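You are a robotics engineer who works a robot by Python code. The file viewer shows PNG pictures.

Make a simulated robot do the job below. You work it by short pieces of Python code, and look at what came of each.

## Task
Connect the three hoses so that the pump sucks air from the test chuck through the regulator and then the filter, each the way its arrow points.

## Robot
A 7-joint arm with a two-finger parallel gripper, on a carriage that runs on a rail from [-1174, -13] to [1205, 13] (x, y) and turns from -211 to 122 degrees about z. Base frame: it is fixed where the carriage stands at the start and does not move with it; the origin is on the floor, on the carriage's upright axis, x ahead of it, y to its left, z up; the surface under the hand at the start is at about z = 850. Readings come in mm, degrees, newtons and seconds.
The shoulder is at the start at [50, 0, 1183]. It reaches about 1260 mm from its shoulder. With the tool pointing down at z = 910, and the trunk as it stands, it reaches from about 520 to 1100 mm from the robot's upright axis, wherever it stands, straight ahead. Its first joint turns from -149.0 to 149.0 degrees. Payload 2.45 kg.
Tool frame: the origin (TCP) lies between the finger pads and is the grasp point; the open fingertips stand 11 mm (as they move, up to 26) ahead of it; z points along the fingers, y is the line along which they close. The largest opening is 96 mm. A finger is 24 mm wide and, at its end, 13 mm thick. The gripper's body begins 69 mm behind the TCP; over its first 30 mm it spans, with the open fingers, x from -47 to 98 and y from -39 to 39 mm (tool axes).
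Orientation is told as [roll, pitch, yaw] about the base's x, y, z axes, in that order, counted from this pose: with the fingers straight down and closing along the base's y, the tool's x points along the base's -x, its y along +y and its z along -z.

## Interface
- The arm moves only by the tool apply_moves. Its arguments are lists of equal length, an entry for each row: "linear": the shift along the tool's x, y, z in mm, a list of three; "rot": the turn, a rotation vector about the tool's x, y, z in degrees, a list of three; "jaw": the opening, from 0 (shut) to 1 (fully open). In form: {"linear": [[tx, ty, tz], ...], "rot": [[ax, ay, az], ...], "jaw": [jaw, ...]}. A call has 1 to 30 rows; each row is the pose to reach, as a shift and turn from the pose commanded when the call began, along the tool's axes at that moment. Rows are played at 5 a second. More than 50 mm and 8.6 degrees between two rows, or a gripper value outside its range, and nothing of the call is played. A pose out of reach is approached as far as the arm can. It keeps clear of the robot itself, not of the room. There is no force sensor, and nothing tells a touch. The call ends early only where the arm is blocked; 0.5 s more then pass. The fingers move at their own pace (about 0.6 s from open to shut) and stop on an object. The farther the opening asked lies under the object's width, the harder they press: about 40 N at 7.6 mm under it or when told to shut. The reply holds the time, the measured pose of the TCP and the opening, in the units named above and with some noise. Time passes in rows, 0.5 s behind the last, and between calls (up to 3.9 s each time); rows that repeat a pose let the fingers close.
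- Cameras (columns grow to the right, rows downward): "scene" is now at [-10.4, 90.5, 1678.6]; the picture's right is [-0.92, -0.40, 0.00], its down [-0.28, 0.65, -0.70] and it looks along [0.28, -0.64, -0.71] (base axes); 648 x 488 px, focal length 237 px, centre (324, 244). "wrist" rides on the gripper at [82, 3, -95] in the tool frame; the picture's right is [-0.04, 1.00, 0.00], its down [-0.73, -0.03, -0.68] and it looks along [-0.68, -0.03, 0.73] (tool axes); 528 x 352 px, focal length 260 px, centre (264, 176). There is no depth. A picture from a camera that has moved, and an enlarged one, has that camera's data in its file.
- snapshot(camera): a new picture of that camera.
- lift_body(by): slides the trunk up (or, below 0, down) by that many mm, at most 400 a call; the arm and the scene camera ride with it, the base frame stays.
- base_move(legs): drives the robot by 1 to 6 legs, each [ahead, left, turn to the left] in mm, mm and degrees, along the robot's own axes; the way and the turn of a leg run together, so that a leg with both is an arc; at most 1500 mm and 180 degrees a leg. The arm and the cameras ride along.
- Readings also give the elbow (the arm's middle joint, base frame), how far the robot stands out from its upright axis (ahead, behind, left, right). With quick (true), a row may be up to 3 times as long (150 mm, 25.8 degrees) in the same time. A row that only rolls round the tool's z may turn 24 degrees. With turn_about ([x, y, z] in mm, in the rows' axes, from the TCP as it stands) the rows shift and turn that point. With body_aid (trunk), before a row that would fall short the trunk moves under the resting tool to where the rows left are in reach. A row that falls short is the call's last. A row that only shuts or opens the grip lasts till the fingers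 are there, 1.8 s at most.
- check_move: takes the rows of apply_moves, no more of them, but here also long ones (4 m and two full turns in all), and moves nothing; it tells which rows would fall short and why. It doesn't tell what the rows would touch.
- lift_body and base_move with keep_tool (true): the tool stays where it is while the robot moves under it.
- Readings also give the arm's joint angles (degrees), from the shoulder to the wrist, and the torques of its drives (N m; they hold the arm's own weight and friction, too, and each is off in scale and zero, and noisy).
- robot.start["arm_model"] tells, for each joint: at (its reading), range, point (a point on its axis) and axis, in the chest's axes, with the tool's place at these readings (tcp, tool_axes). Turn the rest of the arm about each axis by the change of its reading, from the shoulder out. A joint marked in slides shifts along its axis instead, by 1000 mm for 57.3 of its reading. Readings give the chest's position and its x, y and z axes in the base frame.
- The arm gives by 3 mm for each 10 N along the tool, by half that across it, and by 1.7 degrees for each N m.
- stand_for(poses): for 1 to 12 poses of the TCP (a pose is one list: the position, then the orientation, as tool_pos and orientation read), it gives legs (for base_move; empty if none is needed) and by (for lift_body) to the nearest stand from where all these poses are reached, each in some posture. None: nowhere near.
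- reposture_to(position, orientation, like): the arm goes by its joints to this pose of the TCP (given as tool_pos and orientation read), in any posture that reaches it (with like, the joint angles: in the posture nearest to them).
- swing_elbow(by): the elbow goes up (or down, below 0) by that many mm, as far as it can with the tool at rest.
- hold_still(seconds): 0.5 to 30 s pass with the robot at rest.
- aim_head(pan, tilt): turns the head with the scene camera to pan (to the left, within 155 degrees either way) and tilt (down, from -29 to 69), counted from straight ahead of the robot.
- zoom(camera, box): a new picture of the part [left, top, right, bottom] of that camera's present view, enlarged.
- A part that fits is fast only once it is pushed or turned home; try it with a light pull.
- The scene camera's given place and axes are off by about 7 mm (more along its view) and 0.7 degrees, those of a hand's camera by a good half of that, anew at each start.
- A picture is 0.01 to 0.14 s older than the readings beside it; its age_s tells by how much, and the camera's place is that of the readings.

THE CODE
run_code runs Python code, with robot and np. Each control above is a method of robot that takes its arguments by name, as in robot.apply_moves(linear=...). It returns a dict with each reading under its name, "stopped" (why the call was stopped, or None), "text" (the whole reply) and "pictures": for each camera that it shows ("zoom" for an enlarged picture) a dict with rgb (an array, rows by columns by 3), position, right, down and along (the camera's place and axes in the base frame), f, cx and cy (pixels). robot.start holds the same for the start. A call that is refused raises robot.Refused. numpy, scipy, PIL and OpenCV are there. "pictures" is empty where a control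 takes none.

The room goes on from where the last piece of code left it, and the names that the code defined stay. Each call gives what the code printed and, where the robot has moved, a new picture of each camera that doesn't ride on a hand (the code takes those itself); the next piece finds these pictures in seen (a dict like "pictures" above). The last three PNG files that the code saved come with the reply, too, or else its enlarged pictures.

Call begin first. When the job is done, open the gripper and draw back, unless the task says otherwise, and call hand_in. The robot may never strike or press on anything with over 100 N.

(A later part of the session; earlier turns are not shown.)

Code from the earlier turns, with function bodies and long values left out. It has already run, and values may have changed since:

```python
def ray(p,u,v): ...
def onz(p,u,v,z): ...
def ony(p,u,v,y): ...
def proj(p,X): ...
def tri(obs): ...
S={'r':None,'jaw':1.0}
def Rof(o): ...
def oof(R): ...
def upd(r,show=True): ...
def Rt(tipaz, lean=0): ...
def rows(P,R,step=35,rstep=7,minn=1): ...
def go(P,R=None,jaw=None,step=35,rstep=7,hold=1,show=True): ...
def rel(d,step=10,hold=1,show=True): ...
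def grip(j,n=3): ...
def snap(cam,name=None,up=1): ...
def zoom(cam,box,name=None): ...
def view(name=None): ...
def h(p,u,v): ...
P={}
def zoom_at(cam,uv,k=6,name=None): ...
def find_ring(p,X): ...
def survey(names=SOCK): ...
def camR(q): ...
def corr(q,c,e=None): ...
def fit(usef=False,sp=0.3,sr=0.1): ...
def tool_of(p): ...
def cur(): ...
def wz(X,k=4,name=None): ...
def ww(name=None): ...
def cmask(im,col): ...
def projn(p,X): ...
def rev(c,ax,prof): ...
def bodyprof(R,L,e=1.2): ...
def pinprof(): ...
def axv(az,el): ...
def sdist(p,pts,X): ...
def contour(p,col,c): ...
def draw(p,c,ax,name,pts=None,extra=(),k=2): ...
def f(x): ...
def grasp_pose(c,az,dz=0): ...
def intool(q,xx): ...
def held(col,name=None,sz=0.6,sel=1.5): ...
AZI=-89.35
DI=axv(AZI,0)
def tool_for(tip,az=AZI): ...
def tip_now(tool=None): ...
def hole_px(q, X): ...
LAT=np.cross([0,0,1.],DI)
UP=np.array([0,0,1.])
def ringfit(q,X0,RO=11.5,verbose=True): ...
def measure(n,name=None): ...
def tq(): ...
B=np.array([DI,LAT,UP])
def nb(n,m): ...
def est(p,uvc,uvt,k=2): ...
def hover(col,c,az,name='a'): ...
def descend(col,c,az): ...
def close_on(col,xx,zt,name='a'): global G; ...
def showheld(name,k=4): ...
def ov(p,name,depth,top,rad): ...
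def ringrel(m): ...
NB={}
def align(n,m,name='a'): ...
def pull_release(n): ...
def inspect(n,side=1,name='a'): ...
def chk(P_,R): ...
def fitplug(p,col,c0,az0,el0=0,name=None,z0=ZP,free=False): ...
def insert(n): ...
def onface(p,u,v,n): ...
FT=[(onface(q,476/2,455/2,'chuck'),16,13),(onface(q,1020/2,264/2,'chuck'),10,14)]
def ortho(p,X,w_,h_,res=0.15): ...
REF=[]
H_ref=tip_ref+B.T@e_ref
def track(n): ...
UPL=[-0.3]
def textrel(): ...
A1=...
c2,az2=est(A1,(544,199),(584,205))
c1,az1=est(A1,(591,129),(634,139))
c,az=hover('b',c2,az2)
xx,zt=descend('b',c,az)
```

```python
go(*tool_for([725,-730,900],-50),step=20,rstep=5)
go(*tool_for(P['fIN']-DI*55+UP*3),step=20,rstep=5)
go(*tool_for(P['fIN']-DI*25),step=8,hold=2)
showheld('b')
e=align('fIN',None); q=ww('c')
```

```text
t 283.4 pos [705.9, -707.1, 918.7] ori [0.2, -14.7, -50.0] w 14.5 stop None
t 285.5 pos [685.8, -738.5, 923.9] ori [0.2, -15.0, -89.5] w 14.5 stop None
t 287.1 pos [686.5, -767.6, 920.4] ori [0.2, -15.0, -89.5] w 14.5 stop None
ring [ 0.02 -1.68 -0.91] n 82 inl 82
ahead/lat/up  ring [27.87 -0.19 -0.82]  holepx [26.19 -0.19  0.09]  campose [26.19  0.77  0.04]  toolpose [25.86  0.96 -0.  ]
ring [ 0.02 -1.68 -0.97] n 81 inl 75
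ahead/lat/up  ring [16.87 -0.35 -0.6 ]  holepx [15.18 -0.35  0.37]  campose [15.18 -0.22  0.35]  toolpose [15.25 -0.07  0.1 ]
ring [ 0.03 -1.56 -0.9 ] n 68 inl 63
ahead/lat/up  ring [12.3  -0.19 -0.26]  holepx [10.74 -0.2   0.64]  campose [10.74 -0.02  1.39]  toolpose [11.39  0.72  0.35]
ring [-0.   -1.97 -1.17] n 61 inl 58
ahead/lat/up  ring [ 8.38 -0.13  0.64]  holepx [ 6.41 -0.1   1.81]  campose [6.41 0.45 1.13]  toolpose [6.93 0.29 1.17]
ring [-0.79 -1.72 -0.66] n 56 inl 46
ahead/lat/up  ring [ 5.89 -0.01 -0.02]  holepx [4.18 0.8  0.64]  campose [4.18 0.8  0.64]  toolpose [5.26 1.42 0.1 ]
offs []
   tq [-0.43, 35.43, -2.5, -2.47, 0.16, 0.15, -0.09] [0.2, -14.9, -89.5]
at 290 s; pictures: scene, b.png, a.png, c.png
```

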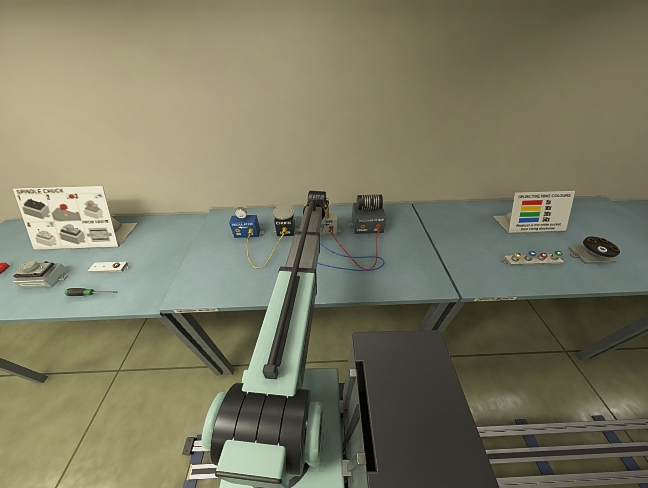

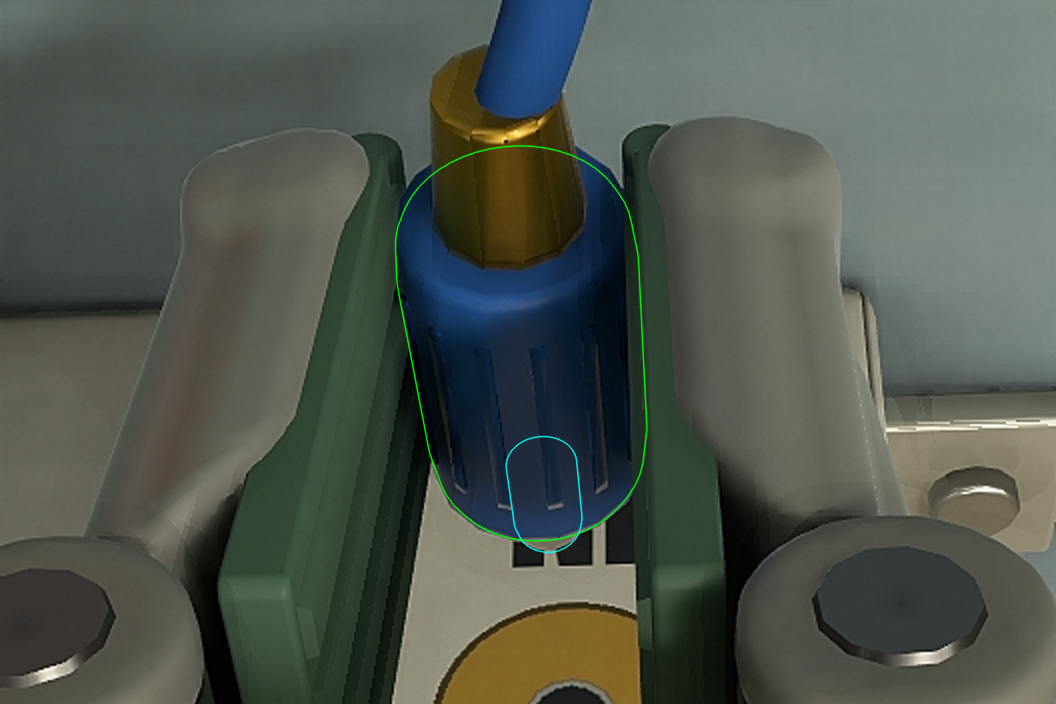

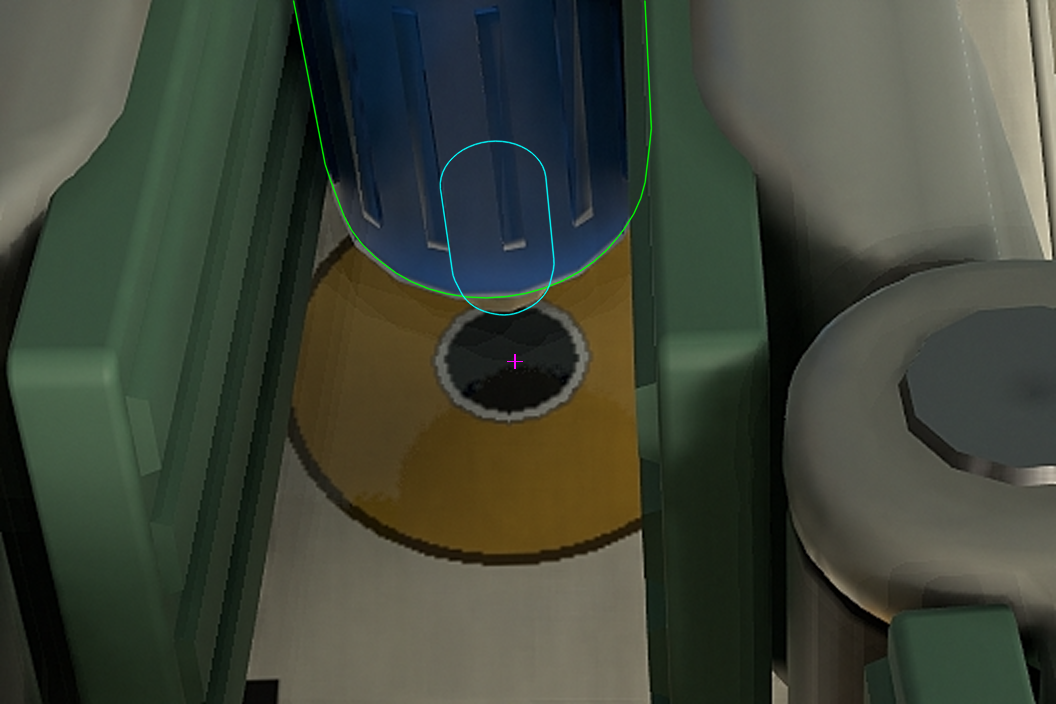

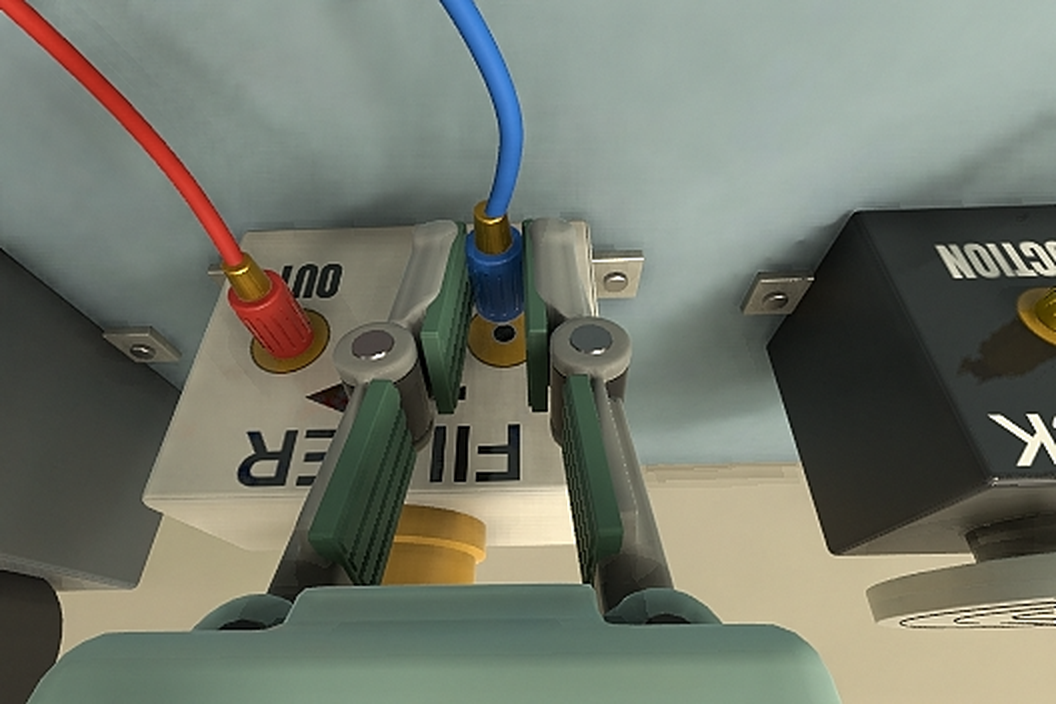

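```python
def setref(n,pix):
    global FT,REF,H_ref
    q=ww(); FT=[(onface(q,u/2,v/2,n),w_,h_) for u,v,w_,h_ in pix]
    e_ref=ringrel(n); REF=[]
    for X,w_,h_ in FT:
        p=wz(X,3.5); REF.append(ortho(p,X,w_,h_))
    H_ref=tip_now(p['tool'])+B.T@e_ref; print(e_ref); NB[n]=None; UPL[0]=-0.5
def track(n):
    if n=='chuck' or NB[n] is None: e=textrel()
    else: m,off=NB[n]; e=ringrel(m)+off
    t=S['r']['joint torques']
    print('   e',e,'j6',t[5],'j1,j2,j3,j5',t[0],t[1],t[2],t[4],'ori',S['r']['orientation']); return e,t[5]
BI=np.array([0,-0.3,-0.6])
setref('fIN',[(266,458,9,11),(966,262,8,11)])
e,t=insert('fIN'); showheld('a');
```

```text
[ 5.84 -0.    0.01]
      sc [1.0, 1.0]   e [ 5.84 -0.    0.01] j6 0.15 j1,j2,j3,j5 -0.43 35.43 -2.5 0.16 ori [0.2, -14.9, -89.5]
      sc [0.99, 1.0]   e [ 4.67  0.05 -0.98] j6 0.1 j1,j2,j3,j5 -0.74 35.63 -2.07 0.14 ori [0.2, -15.0, -89.5]
      sc [0.99, 1.0]   e [ 4.01  0.9  -0.9 ] j6 0.11 j1,j2,j3,j5 -0.75 35.25 -2.0 0.06 ori [0.2, -14.9, -89.5]
      sc [0.99, 0.98]   e [ 1.47 -0.16  0.38] j6 0.1 j1,j2,j3,j5 -0.48 34.78 -2.49 0.17 ori [0.2, -14.9, -89.5]
      sc [0.98, 0.98]   e [ 1.37 -0.29 -1.01] j6 0.08 j1,j2,j3,j5 -0.51 35.41 -2.72 0.12 ori [0.2, -15.0, -89.5]
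      sc [0.99, 0.99]   e [ 0.82  0.04 -1.  ] j6 0.21 j1,j2,j3,j5 -1.0 33.58 -1.46 0.28 ori [0.2, -15.0, -89.5]
      sc [0.99, 1.0]   e [-0.66  0.08 -0.91] j6 0.37 j1,j2,j3,j5 -1.13 33.46 0.29 0.4 ori [0.2, -15.0, -89.5]
      sc [0.99, 0.99]   e [-2.46  0.04 -0.97] j6 0.84 j1,j2,j3,j5 -2.71 34.67 1.63 0.76 ori [0.1, -14.8, -89.6]
      sc [0.99, 0.99]   e [-2.81  0.07 -0.94] j6 1.08 j1,j2,j3,j5 -2.88 33.26 2.5 1.04 ori [0.1, -14.8, -89.6]
      sc [0.99, 1.0]   e [-3.75 -0.03 -0.99] j6 1.53 j1,j2,j3,j5 -3.14 35.21 5.17 1.08 ori [0.0, -14.7, -89.6]
      sc [0.99, 0.99]   e [-4.39  0.05 -0.91] j6 2.0 j1,j2,j3,j5 -3.44 35.69 6.65 1.15 ori [0.0, -14.6, -89.6]
      sc [0.98, 0.99]   e [-7.4  -0.02 -0.98] j6 1.56 j1,j2,j3,j5 -2.79 34.56 3.9 1.03 ori [0.0, -14.7, -89.6]
      sc [0.98, 0.99]   e [-8.38 -0.1  -0.98] j6 2.18 j1,j2,j3,j5 -3.6 38.56 6.85 1.21 ori [0.0, -14.3, -89.5]
      sc [0.99, 0.99]   e [-8.42 -0.06 -0.89] j6 2.55 j1,j2,j3,j5 -3.62 37.38 8.99 1.31 ori [0.0, -14.3, -89.5]
      sc [0.99, 0.99]   e [-8.48 -0.06 -0.89] j6 3.3 j1,j2,j3,j5 -3.9 39.5 12.03 1.5 ori [0.2, -14.1, -89.6]
at 303 s; pictures: scene, a.png
```

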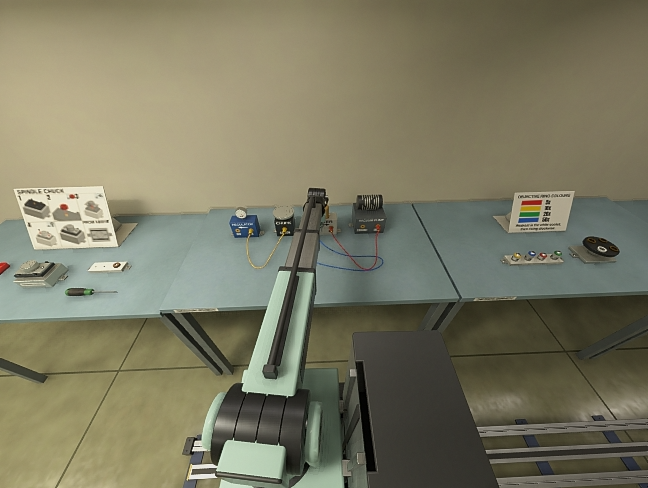

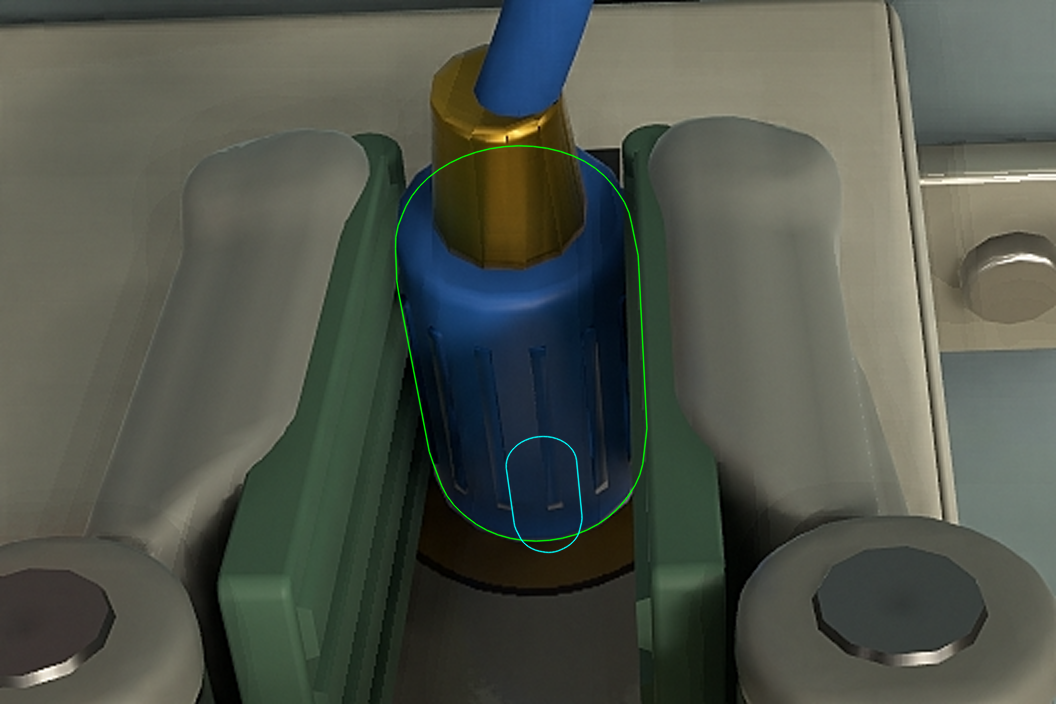

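```python
def inspect(n,side=1,name='a'):
    az=AZI-75*side
    go(P[n]+LAT*54*side-DI*70+UP*62,Rt(az,5),jaw=0.8,hold=2)
    return wz(P[n]-DI*12,6,name)
if pull_release('fIN'):
    inspect('fIN')
    go([1100,-690,1050],Rt(-90,0),hold=2)
    sz=zoom('scene',[230,180,400,320],'c')
    go([700,-640,1000],Rt(-90,-5),hold=2)
    A1=ww('b')
```

```text
sc [0.99, 0.99]   e [-8.48 -0.06 -0.89] j6 3.3 j1,j2,j3,j5 -3.9 39.5 12.03 1.5 ori [0.2, -14.1, -89.6]
      sc [0.98, 0.99]   e [-8.6   0.05 -0.87] j6 0.79 j1,j2,j3,j5 -2.42 32.84 1.38 0.98 ori [0.2, -14.9, -89.6]
      sc [0.99, 0.99]   e [-8.41 -0.02 -0.97] j6 0.04 j1,j2,j3,j5 -2.74 33.03 -2.19 0.92 ori [0.2, -15.1, -89.5]
      sc [0.99, 0.99]   e [-8.32 -0.03 -1.03] j6 -0.74 j1,j2,j3,j5 -2.24 30.43 -5.73 0.74 ori [0.2, -15.3, -89.6]
holds True
      sc [0.99, 0.99]   e [-8.31 -0.04 -0.98] j6 0.35 j1,j2,j3,j5 -1.34 33.62 -0.71 0.45 ori [0.1, -15.0, -89.5]
t 309.1 pos [689.3, -803.8, 919.7] ori [0.1, -15.0, -89.5] w 29.7 stop None
   tq [-0.36, 35.59, -2.53, -2.71, 0.04, 0.13, -0.05] [0.1, -15.0, -89.5]
t 311.0 pos [689.0, -791.9, 966.5] ori [0.1, -15.0, -89.5] w 29.7 stop None
t 313.8 pos [740.4, -749.7, 962.5] ori [0.0, -5.3, -164.1] w 76.7 stop None
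t 316.5 pos [1099.1, -692.3, 1052.2] ori [0.0, 0.1, -90.3] w 76.7 stop None
t 319.4 pos [695.6, -633.9, 997.2] ori [0.3, 4.9, -90.0] w 76.7 stop None
at 319 s; pictures: scene, a.png, c.png, b.png
```

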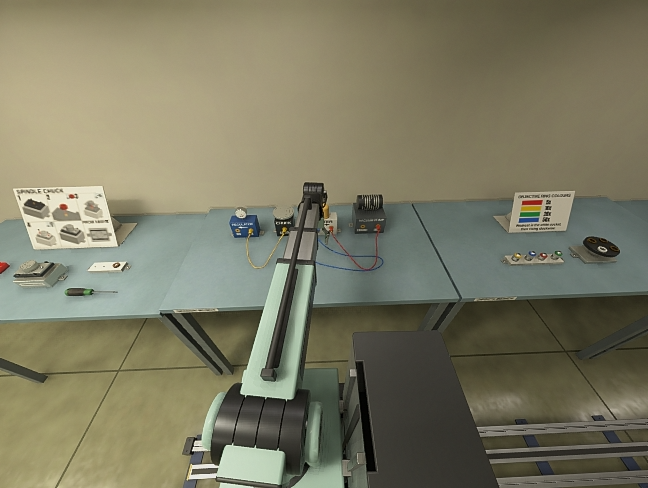

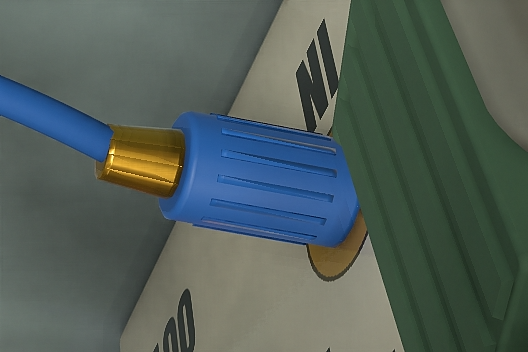

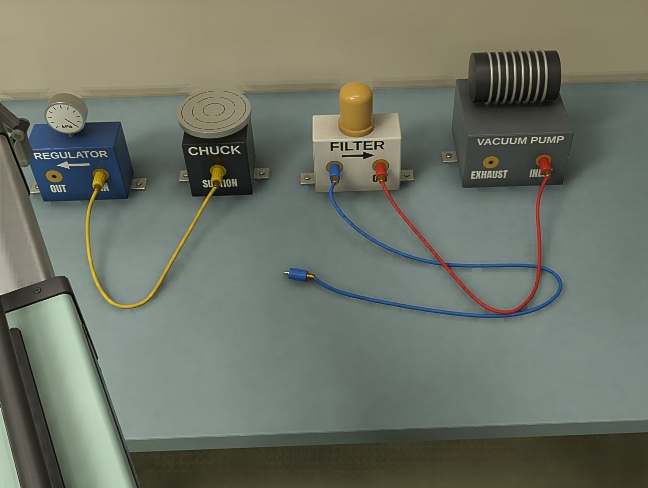

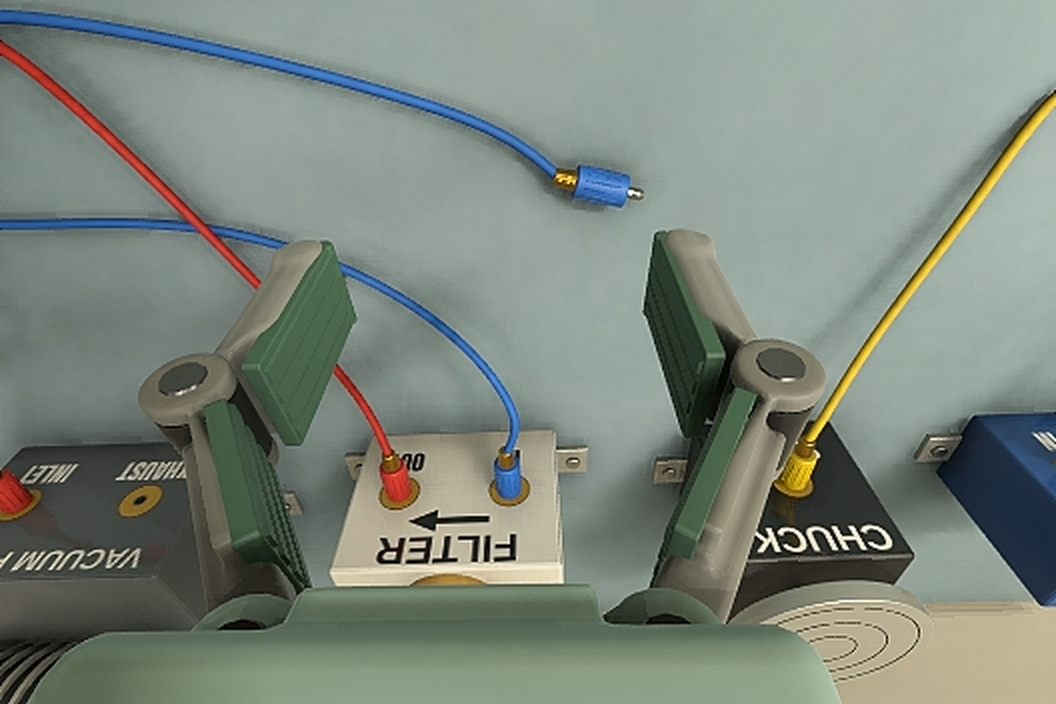

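```python
c,az=est(A1,(603,187),(643,195)); print(c,az)
c,az=hover('b',c,az,'c')
xx,zt=descend('b',c,az); close_on('b',xx,zt)
rel([0,0,15],step=6,hold=2); showheld('b');
```

```text
[ 739.   -657.05  858.3 ] -13.34943488040552
t 322.6 pos [731.8, -658.9, 948.6] ori [-0.3, -14.7, -13.1] w 27.8 stop None
plug [ 739.11 -657.14  858.3   -14.09    0.  ] inl 0.71 med 0.58
t 323.9 pos [731.5, -654.0, 904.8] ori [-0.2, -15.1, -14.1] w 27.8 stop None
plug [ 740.12 -657.47  858.3   -14.15    0.  ] inl 0.67 med 0.9
plug [ 740.12 -657.47  858.3   -14.08    0.  ] inl 0.67 med 0.79
t 324.8 pos [731.0, -652.3, 888.3] ori [-0.2, -15.1, -14.1] w 27.8 stop None
plug [ 740.09 -658.33  858.3   -14.11    0.  ] inl 0.62 med 0.99
t 325.9 pos [730.5, -654.4, 882.1] ori [-0.2, -15.1, -14.1] w 27.8 stop None
plug [ 739.85 -658.5   858.3   -14.03    0.  ] inl 0.6 med 1.01
zs [879.19 878.3  878.52 878.1 ] dz 0.27236924019609887
t 326.8 pos [729.5, -654.7, 877.5] ori [-0.2, -15.1, -14.1] w 27.8 stop None
zs [879.46 878.57 878.8  878.37 878.1  877.5 ]
   tq [-1.39, 28.13, -4.46, -4.64, 0.57, -0.25, -0.05] [-0.2, -15.1, -14.1]
plug [ 738.77 -657.23  858.1   -14.13    0.  ] inl 0.61 med 1.15
open, in tool (array([-2.85, -0.16, 21.49]), array([-0.97,  0.  ,  0.26]))
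t 327.6 pos [729.7, -654.4, 877.5] ori [-0.2, -15.0, -14.1] w 18.7 stop None
t 328.8 pos [729.6, -654.3, 877.4] ori [-0.1, -15.0, -14.1] w 15.3 stop None
plug [ 738.7  -657.4   857.97  -14.52    0.  ] inl 0.37 med 3.45
closed, in tool (array([-2.82, -0.75, 21.48]), array([-0.97, -0.01,  0.26]))
G (array([-2.82, -0.8 , 21.48]), array([-0.97,  0.  ,  0.26]))
t 329.9 pos [731.1, -656.0, 892.3] ori [-0.1, -15.0, -14.2] w 15.3 stop None
at 330 s; pictures: scene, c.png, a.png, b.png
```

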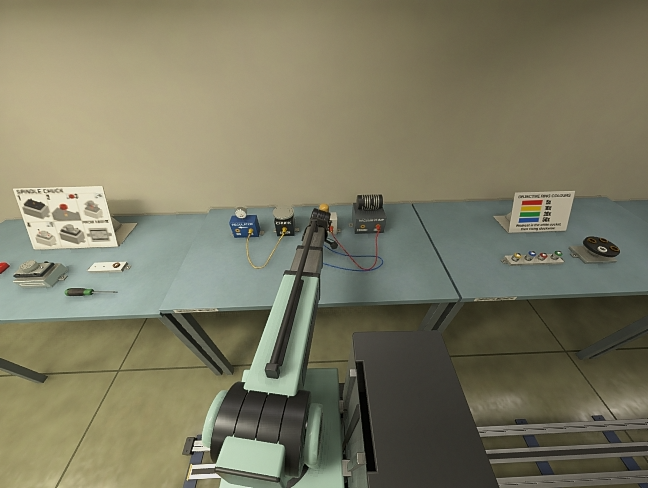

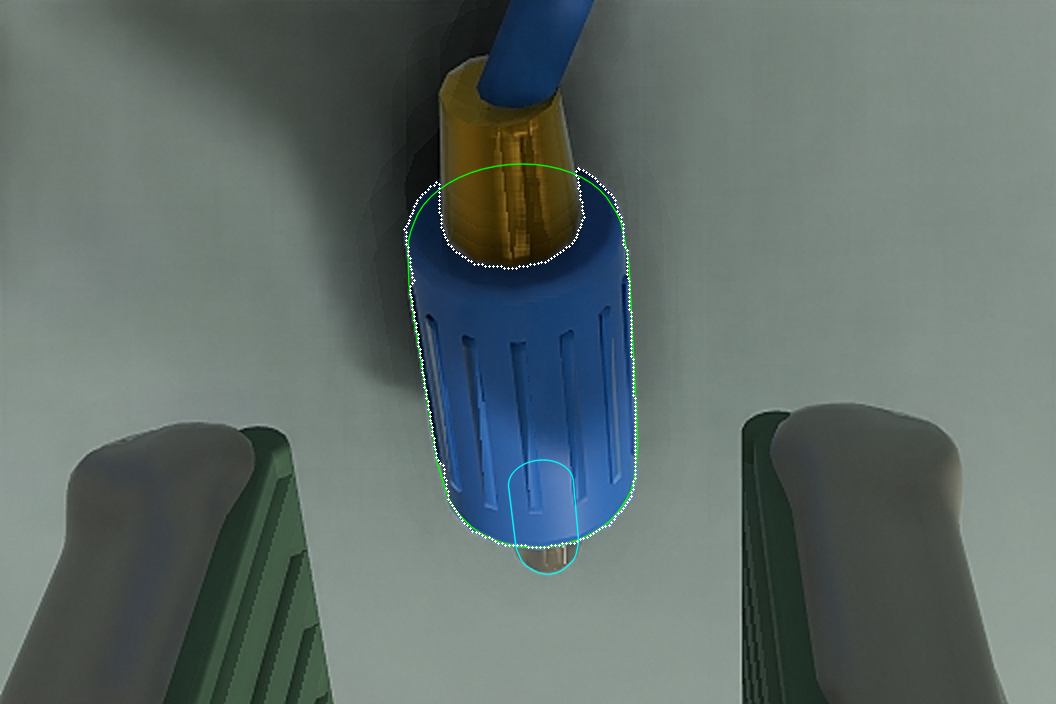

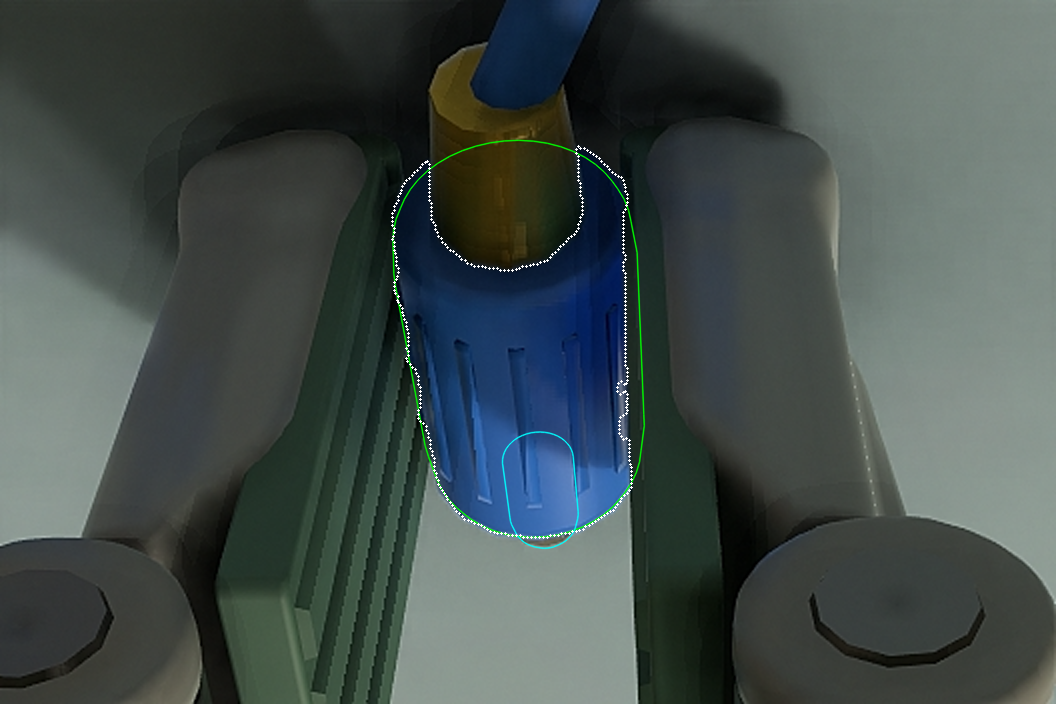

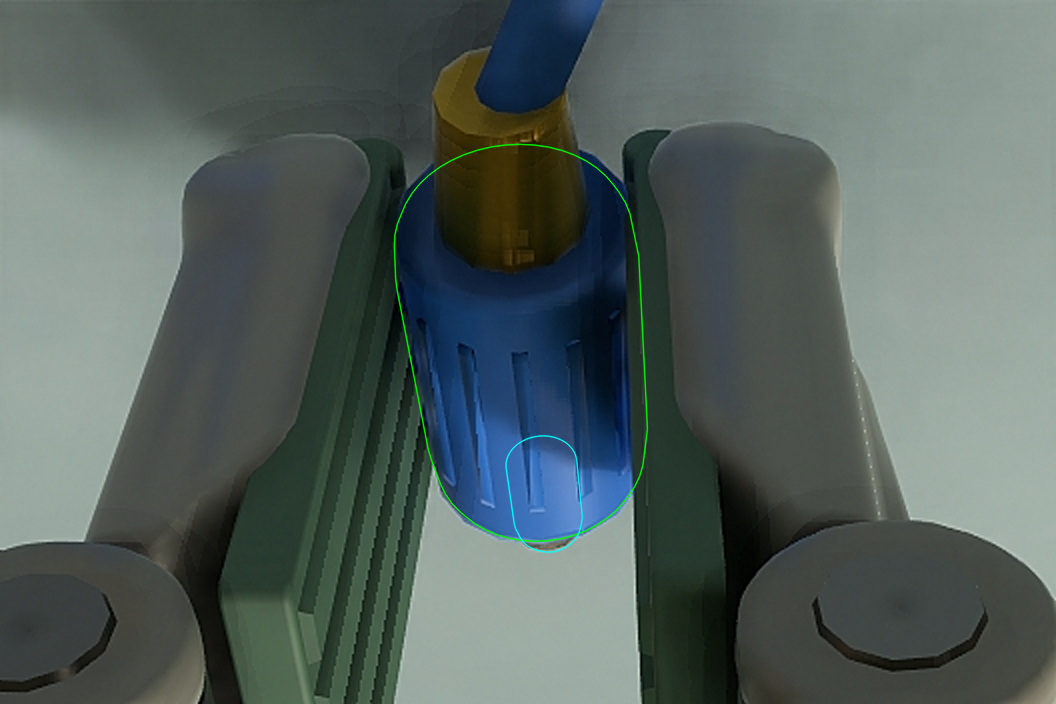

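```python
go(*tool_for([860,-560,875],-14),step=12,rstep=5); tq()
zoom('scene',[260,195,410,310],'a')
go(*tool_for([960,-520,875],-14),step=12,rstep=5); tq()
zoom('scene',[260,195,410,310],'b');
```

```text
t 333.0 pos [831.4, -550.4, 892.9] ori [0.0, -15.6, -13.7] w 15.3 stop None
   tq [-0.78, 24.08, -4.79, -5.24, 0.71, -0.1, -0.05] [0.0, -15.6, -13.7]
t 335.4 pos [931.8, -513.2, 896.0] ori [0.1, -15.3, -14.2] w 15.3 stop None
   tq [-0.74, 23.49, -4.4, -4.56, 0.58, -0.08, -0.03] [0.1, -15.3, -14.2]
at 336 s; pictures: scene, a.png, b.png
```

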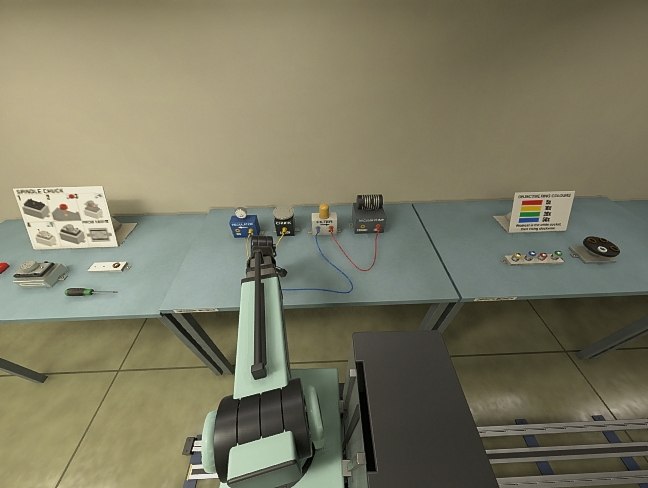

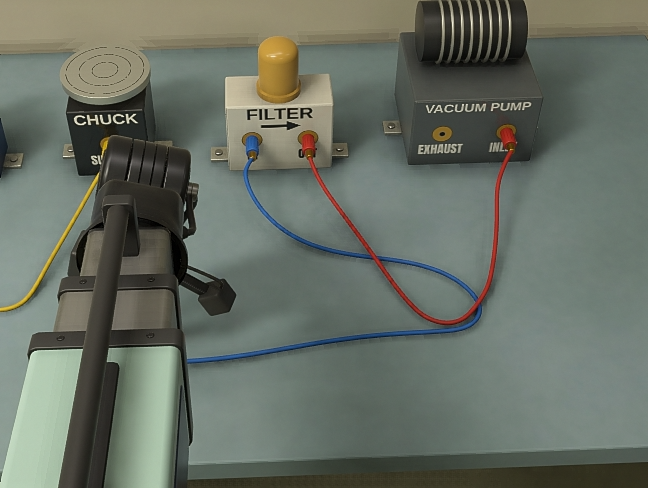

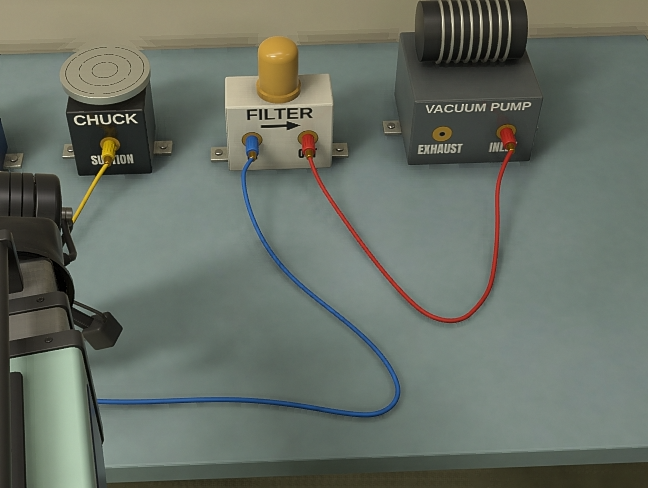

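```python
go(*tool_for([1110,-560,910],-30),step=18,rstep=5)
go(*tool_for([1105,-690,925],-70),step=18,rstep=5)
go(*tool_for(P['regOUT']-DI*55+UP*5),step=15,rstep=5)
go(*tool_for(P['regOUT']-DI*25),step=8,hold=2)
showheld('b')
e=align('regOUT',None); q=ww('c')
```

```text
t 337.9 pos [1084.3, -544.4, 930.9] ori [-0.1, -14.8, -29.9] w 14.6 stop None
t 340.2 pos [1096.7, -659.8, 944.8] ori [-0.2, -15.3, -70.0] w 14.6 stop None
t 341.8 pos [1085.2, -733.1, 928.2] ori [0.3, -15.2, -89.4] w 14.6 stop None
t 343.1 pos [1087.2, -765.6, 916.9] ori [0.3, -15.2, -89.4] w 14.6 stop None
ring [ 0.01 -1.58 -0.84] n 88 inl 86
ahead/lat/up  ring [25.57 -1.41  1.42]  holepx [23.99 -1.4   2.26]  campose [23.99 -0.36  2.62]  toolpose [24.54 -0.05  3.13]
ring [ 0.48 -2.11 -0.88] n 76 inl 73
ahead/lat/up  ring [17.33  1.85 -0.25]  holepx [15.21  1.39  0.63]  campose [15.21  1.39  0.63]  toolpose [14.78  3.58 -0.67]
ring [ 0.04 -1.7  -0.97] n 69 inl 65
ahead/lat/up  ring [13.35  0.11 -0.25]  holepx [11.65  0.08  0.72]  campose [11.65 -0.3   0.67]  toolpose [11.63  0.41 -0.08]
ring [ 0.06 -2.09 -1.21] n 62 inl 50
ahead/lat/up  ring [ 9.1 -0.8  0.8]  holepx [ 7.   -0.83  2.01]  campose [ 7.   -0.98  1.97]  toolpose [8.41 0.92 0.67]
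ring [-1.02 -1.55 -0.11] n 47 inl 40
ahead/lat/up  ring [ 7.26 -0.75 -0.19]  holepx [ 5.72  0.29 -0.08]  campose [ 5.72  0.29 -0.08]  toolpose [ 5.77 -0.42  0.94]
offs []
   tq [-0.21, 37.71, -2.28, -2.13, -0.19, 0.15, -0.06] [0.3, -15.2, -89.4]
at 347 s; pictures: scene, b.png, a.png, c.png
```

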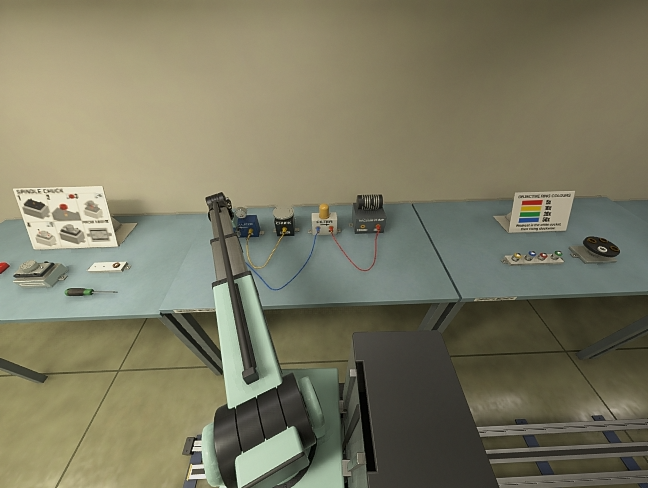

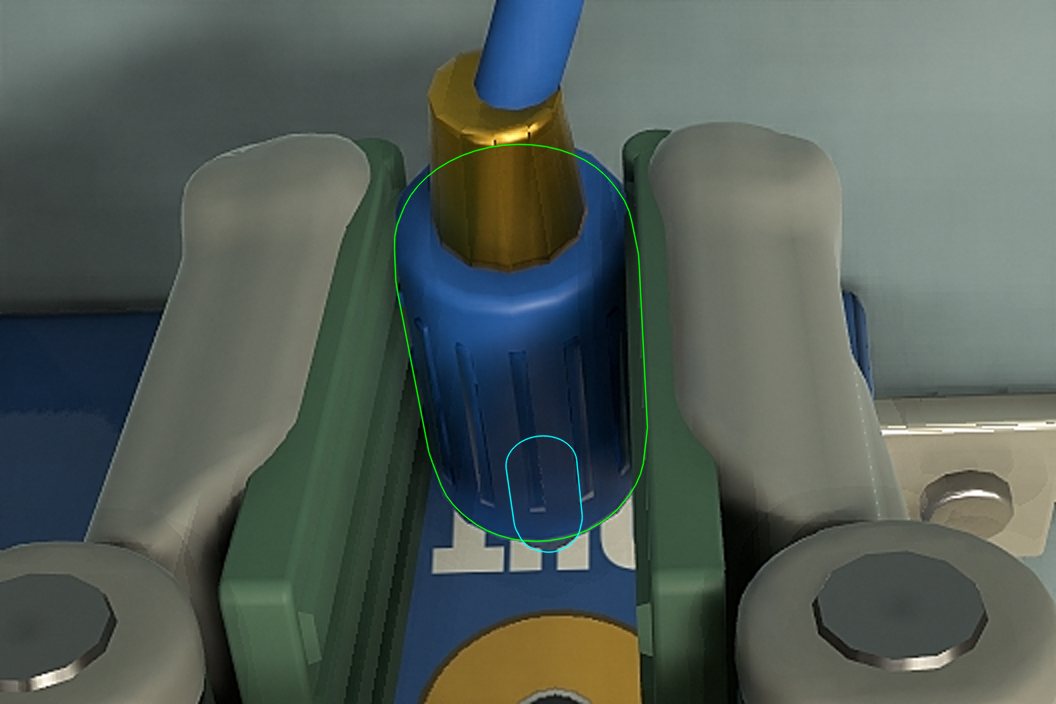

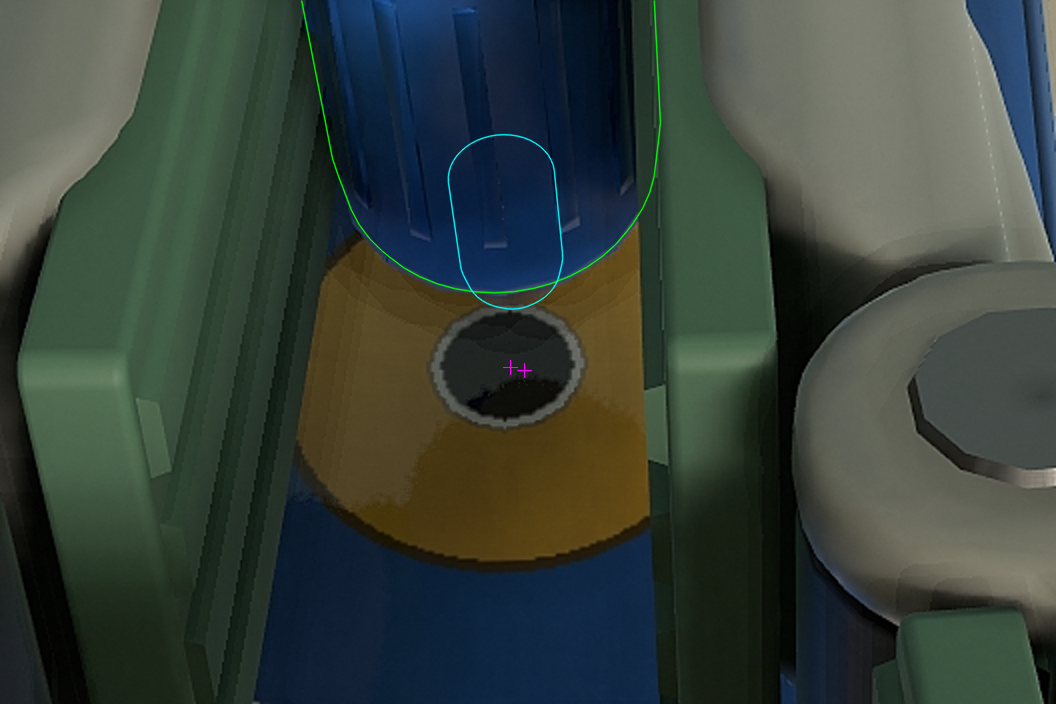

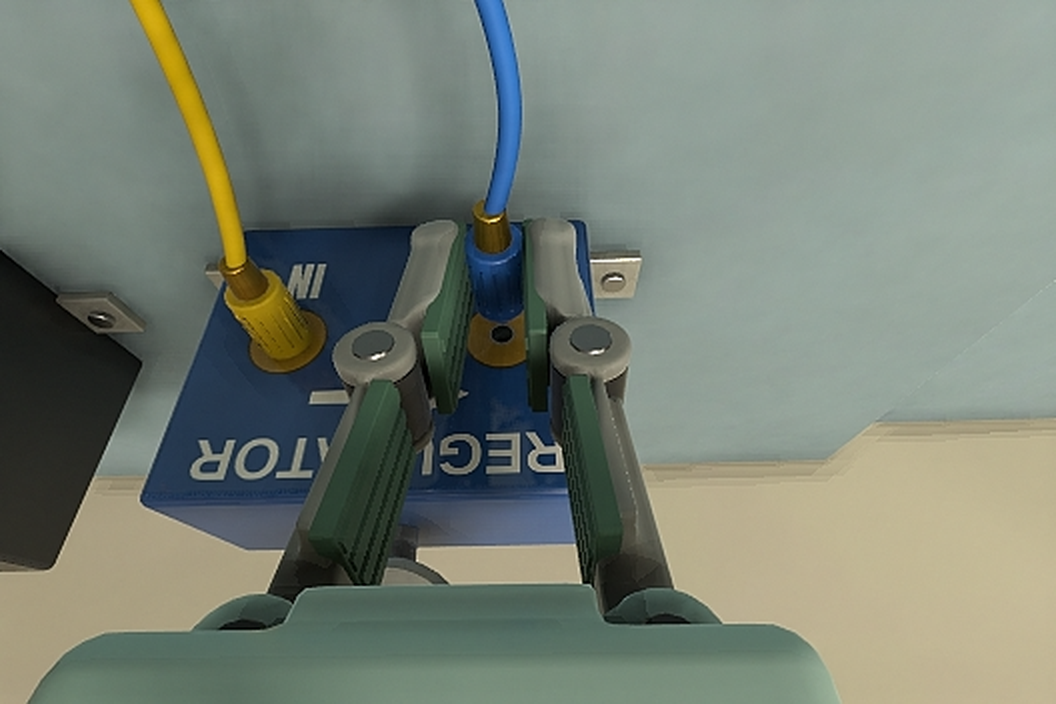

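```python
setref('regOUT',[(480,455,12,9),(232,459,13,9)])
e,t=insert('regOUT'); showheld('a');
```

```text
[ 7.24 -0.75 -0.17]
      sc [1.0, 1.0]   e [ 7.24 -0.75 -0.17] j6 0.15 j1,j2,j3,j5 -0.21 37.71 -2.28 -0.19 ori [0.3, -15.2, -89.4]
      sc [0.98, 0.98]   e [ 4.39 -0.08 -1.22] j6 0.1 j1,j2,j3,j5 0.21 37.91 -2.19 -0.09 ori [0.3, -15.2, -89.4]
      sc [0.98, 0.99]   e [ 2.27  0.26 -0.21] j6 0.16 j1,j2,j3,j5 -0.4 37.31 -2.2 -0.12 ori [0.3, -15.2, -89.4]
      sc [0.98, 0.98]   e [ 1.98  0.34 -0.11] j6 0.14 j1,j2,j3,j5 -0.35 37.81 -2.28 -0.13 ori [0.3, -15.2, -89.4]
      sc [0.98, 0.99]   e [ 1.45 -0.09 -0.58] j6 0.22 j1,j2,j3,j5 -2.38 38.16 -1.24 0.39 ori [0.1, -15.2, -89.4]
      sc [0.98, 0.99]   e [ 0.96 -0.11 -0.75] j6 0.46 j1,j2,j3,j5 -0.06 38.9 -0.59 -0.15 ori [0.0, -15.1, -89.4]
      sc [0.98, 0.99]   e [-0.53  0.03 -0.63] j6 0.88 j1,j2,j3,j5 0.92 41.8 0.19 -0.63 ori [0.1, -14.9, -89.4]
      sc [0.97, 0.99]   e [-1.48 -0.16 -0.78] j6 0.98 j1,j2,j3,j5 1.82 40.39 1.27 -0.72 ori [0.1, -14.9, -89.4]
      sc [0.96, 0.98]   e [-2.76 -0.01 -0.64] j6 1.6 j1,j2,j3,j5 2.17 42.11 3.42 -0.99 ori [0.0, -14.7, -89.5]
      sc [0.96, 0.99]   e [-3.32 -0.11 -0.77] j6 2.1 j1,j2,j3,j5 1.66 43.38 6.08 -0.99 ori [-0.1, -14.5, -89.6]
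      sc [0.91, 0.99]   e [-6.81  0.06 -0.78] j6 1.84 j1,j2,j3,j5 1.29 40.65 5.28 -0.8 ori [-0.1, -14.7, -89.5]
      sc [0.89, 0.99]   e [-7.36 -0.14 -0.93] j6 2.23 j1,j2,j3,j5 3.49 44.12 6.27 -1.52 ori [0.0, -14.5, -89.5]
      sc [0.89, 0.99]   e [-7.56 -0.04 -0.94] j6 3.01 j1,j2,j3,j5 3.62 46.57 9.4 -1.69 ori [0.0, -14.1, -89.5]
      sc [0.88, 0.99]   e [-7.56 -0.17 -1.04] j6 3.39 j1,j2,j3,j5 4.26 45.24 10.94 -1.91 ori [0.0, -14.0, -89.5]
at 358 s; pictures: scene, a.png
```

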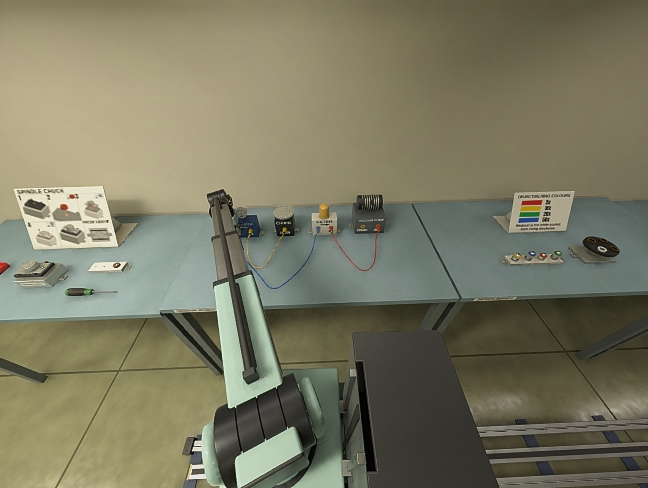

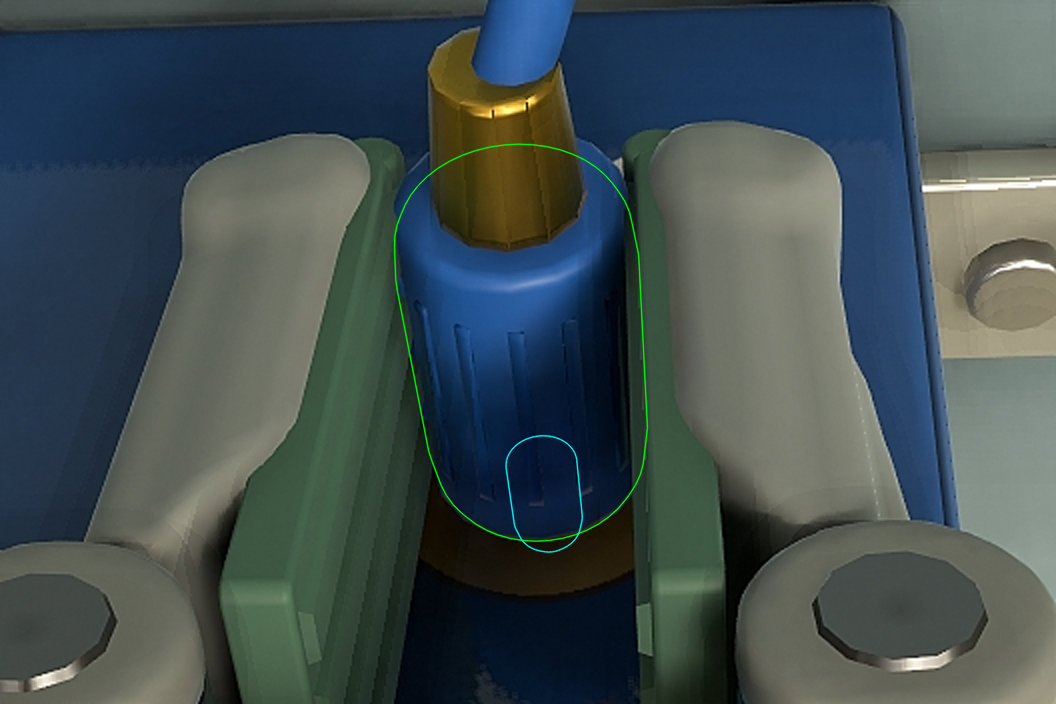

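```python
def inspect(n,side=1,name='a'):
    az=AZI-80*side
    go(P[n]+LAT*45*side-DI*62+UP*75,Rt(az,5),jaw=0.8,hold=2)
    return wz(P[n]-DI*12,6,name)
if pull_release('regOUT'):
    q=inspect('regOUT'); q2=wz(P['regIN']-DI*12,6,'b')
```

```text
sc [0.88, 0.99]   e [-7.56 -0.17 -1.04] j6 3.39 j1,j2,j3,j5 4.26 45.24 10.94 -1.91 ori [0.0, -14.0, -89.5]
      sc [0.9, 0.99]   e [-7.72  0.01 -1.07] j6 0.62 j1,j2,j3,j5 -1.97 39.54 -0.75 0.16 ori [-0.2, -15.0, -89.6]
      sc [0.91, 0.99]   e [-7.47 -0.04 -1.11] j6 -0.14 j1,j2,j3,j5 -1.83 37.25 -4.02 0.37 ori [-0.1, -15.3, -89.6]
      sc [0.9, 0.99]   e [-7.47 -0.06 -1.11] j6 -0.52 j1,j2,j3,j5 -2.22 36.33 -5.04 0.67 ori [0.0, -15.5, -89.6]
      sc [0.9, 0.99]   e [-7.36 -0.   -1.16] j6 -1.23 j1,j2,j3,j5 -3.56 34.09 -8.24 1.08 ori [0.1, -15.8, -89.6]
holds True
      sc [0.9, 0.99]   e [-7.27 -0.01 -1.02] j6 0.5 j1,j2,j3,j5 -1.86 39.0 -0.2 0.39 ori [-0.1, -15.0, -89.6]
t 365.8 pos [1087.9, -799.8, 921.6] ori [-0.1, -15.0, -89.6] w 29.6 stop None
   tq [-0.18, 38.07, -2.56, -2.52, -0.15, 0.11, -0.08] [-0.1, -15.0, -89.6]
t 367.9 pos [1087.1, -786.4, 969.9] ori [-0.1, -15.0, -89.6] w 29.6 stop None
t 370.9 pos [1132.4, -757.8, 974.9] ori [0.0, -5.3, -169.2] w 77.0 stop None
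at 371 s; pictures: scene, a.png, b.png
```

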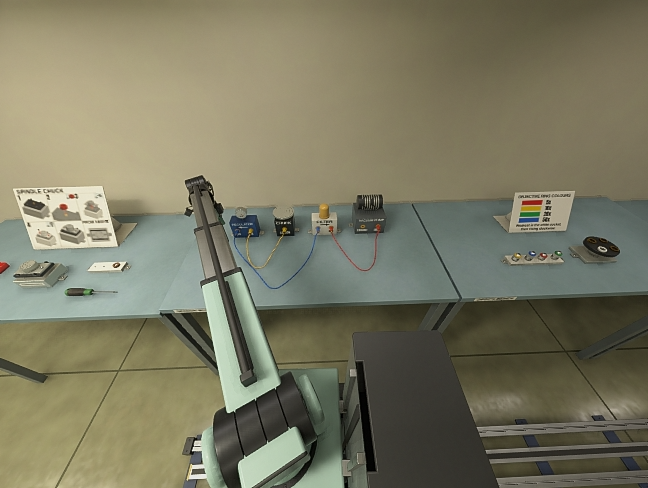

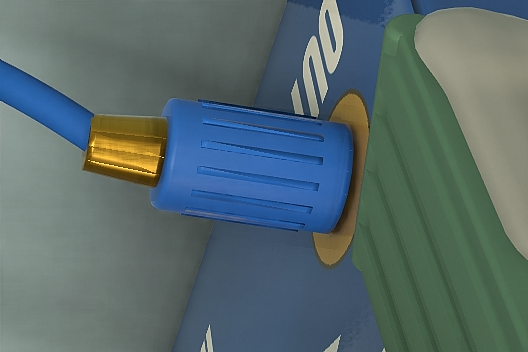

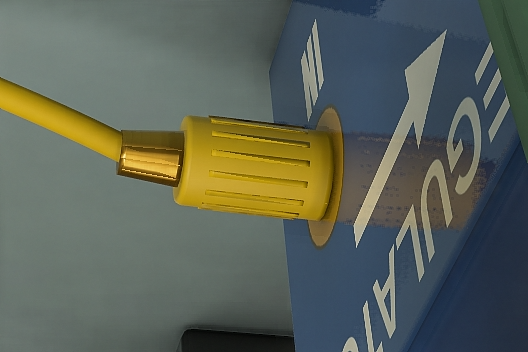

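```python
go([1200,-770,985],Rt(AZI-90,5),jaw=1.0)
go([1195,-800,950],Rt(AZI-90,8),hold=2)
q=ww('c'); print(q['position'])
qa=wz(P['regOUT']-DI*10,6,'a'); qb=wz(0.5*(P['regIN']+P['chuck'])-DI*10,4,'b')
```

```text
t 371.8 pos [1199.6, -770.7, 986.3] ori [0.1, -5.0, -179.4] w 95.5 stop None
t 372.6 pos [1192.4, -798.8, 948.0] ori [-0.2, -7.9, -179.4] w 95.5 stop None
[1280.3  -808.34 1030.09]
at 373 s; pictures: scene, c.png, a.png, b.png
```

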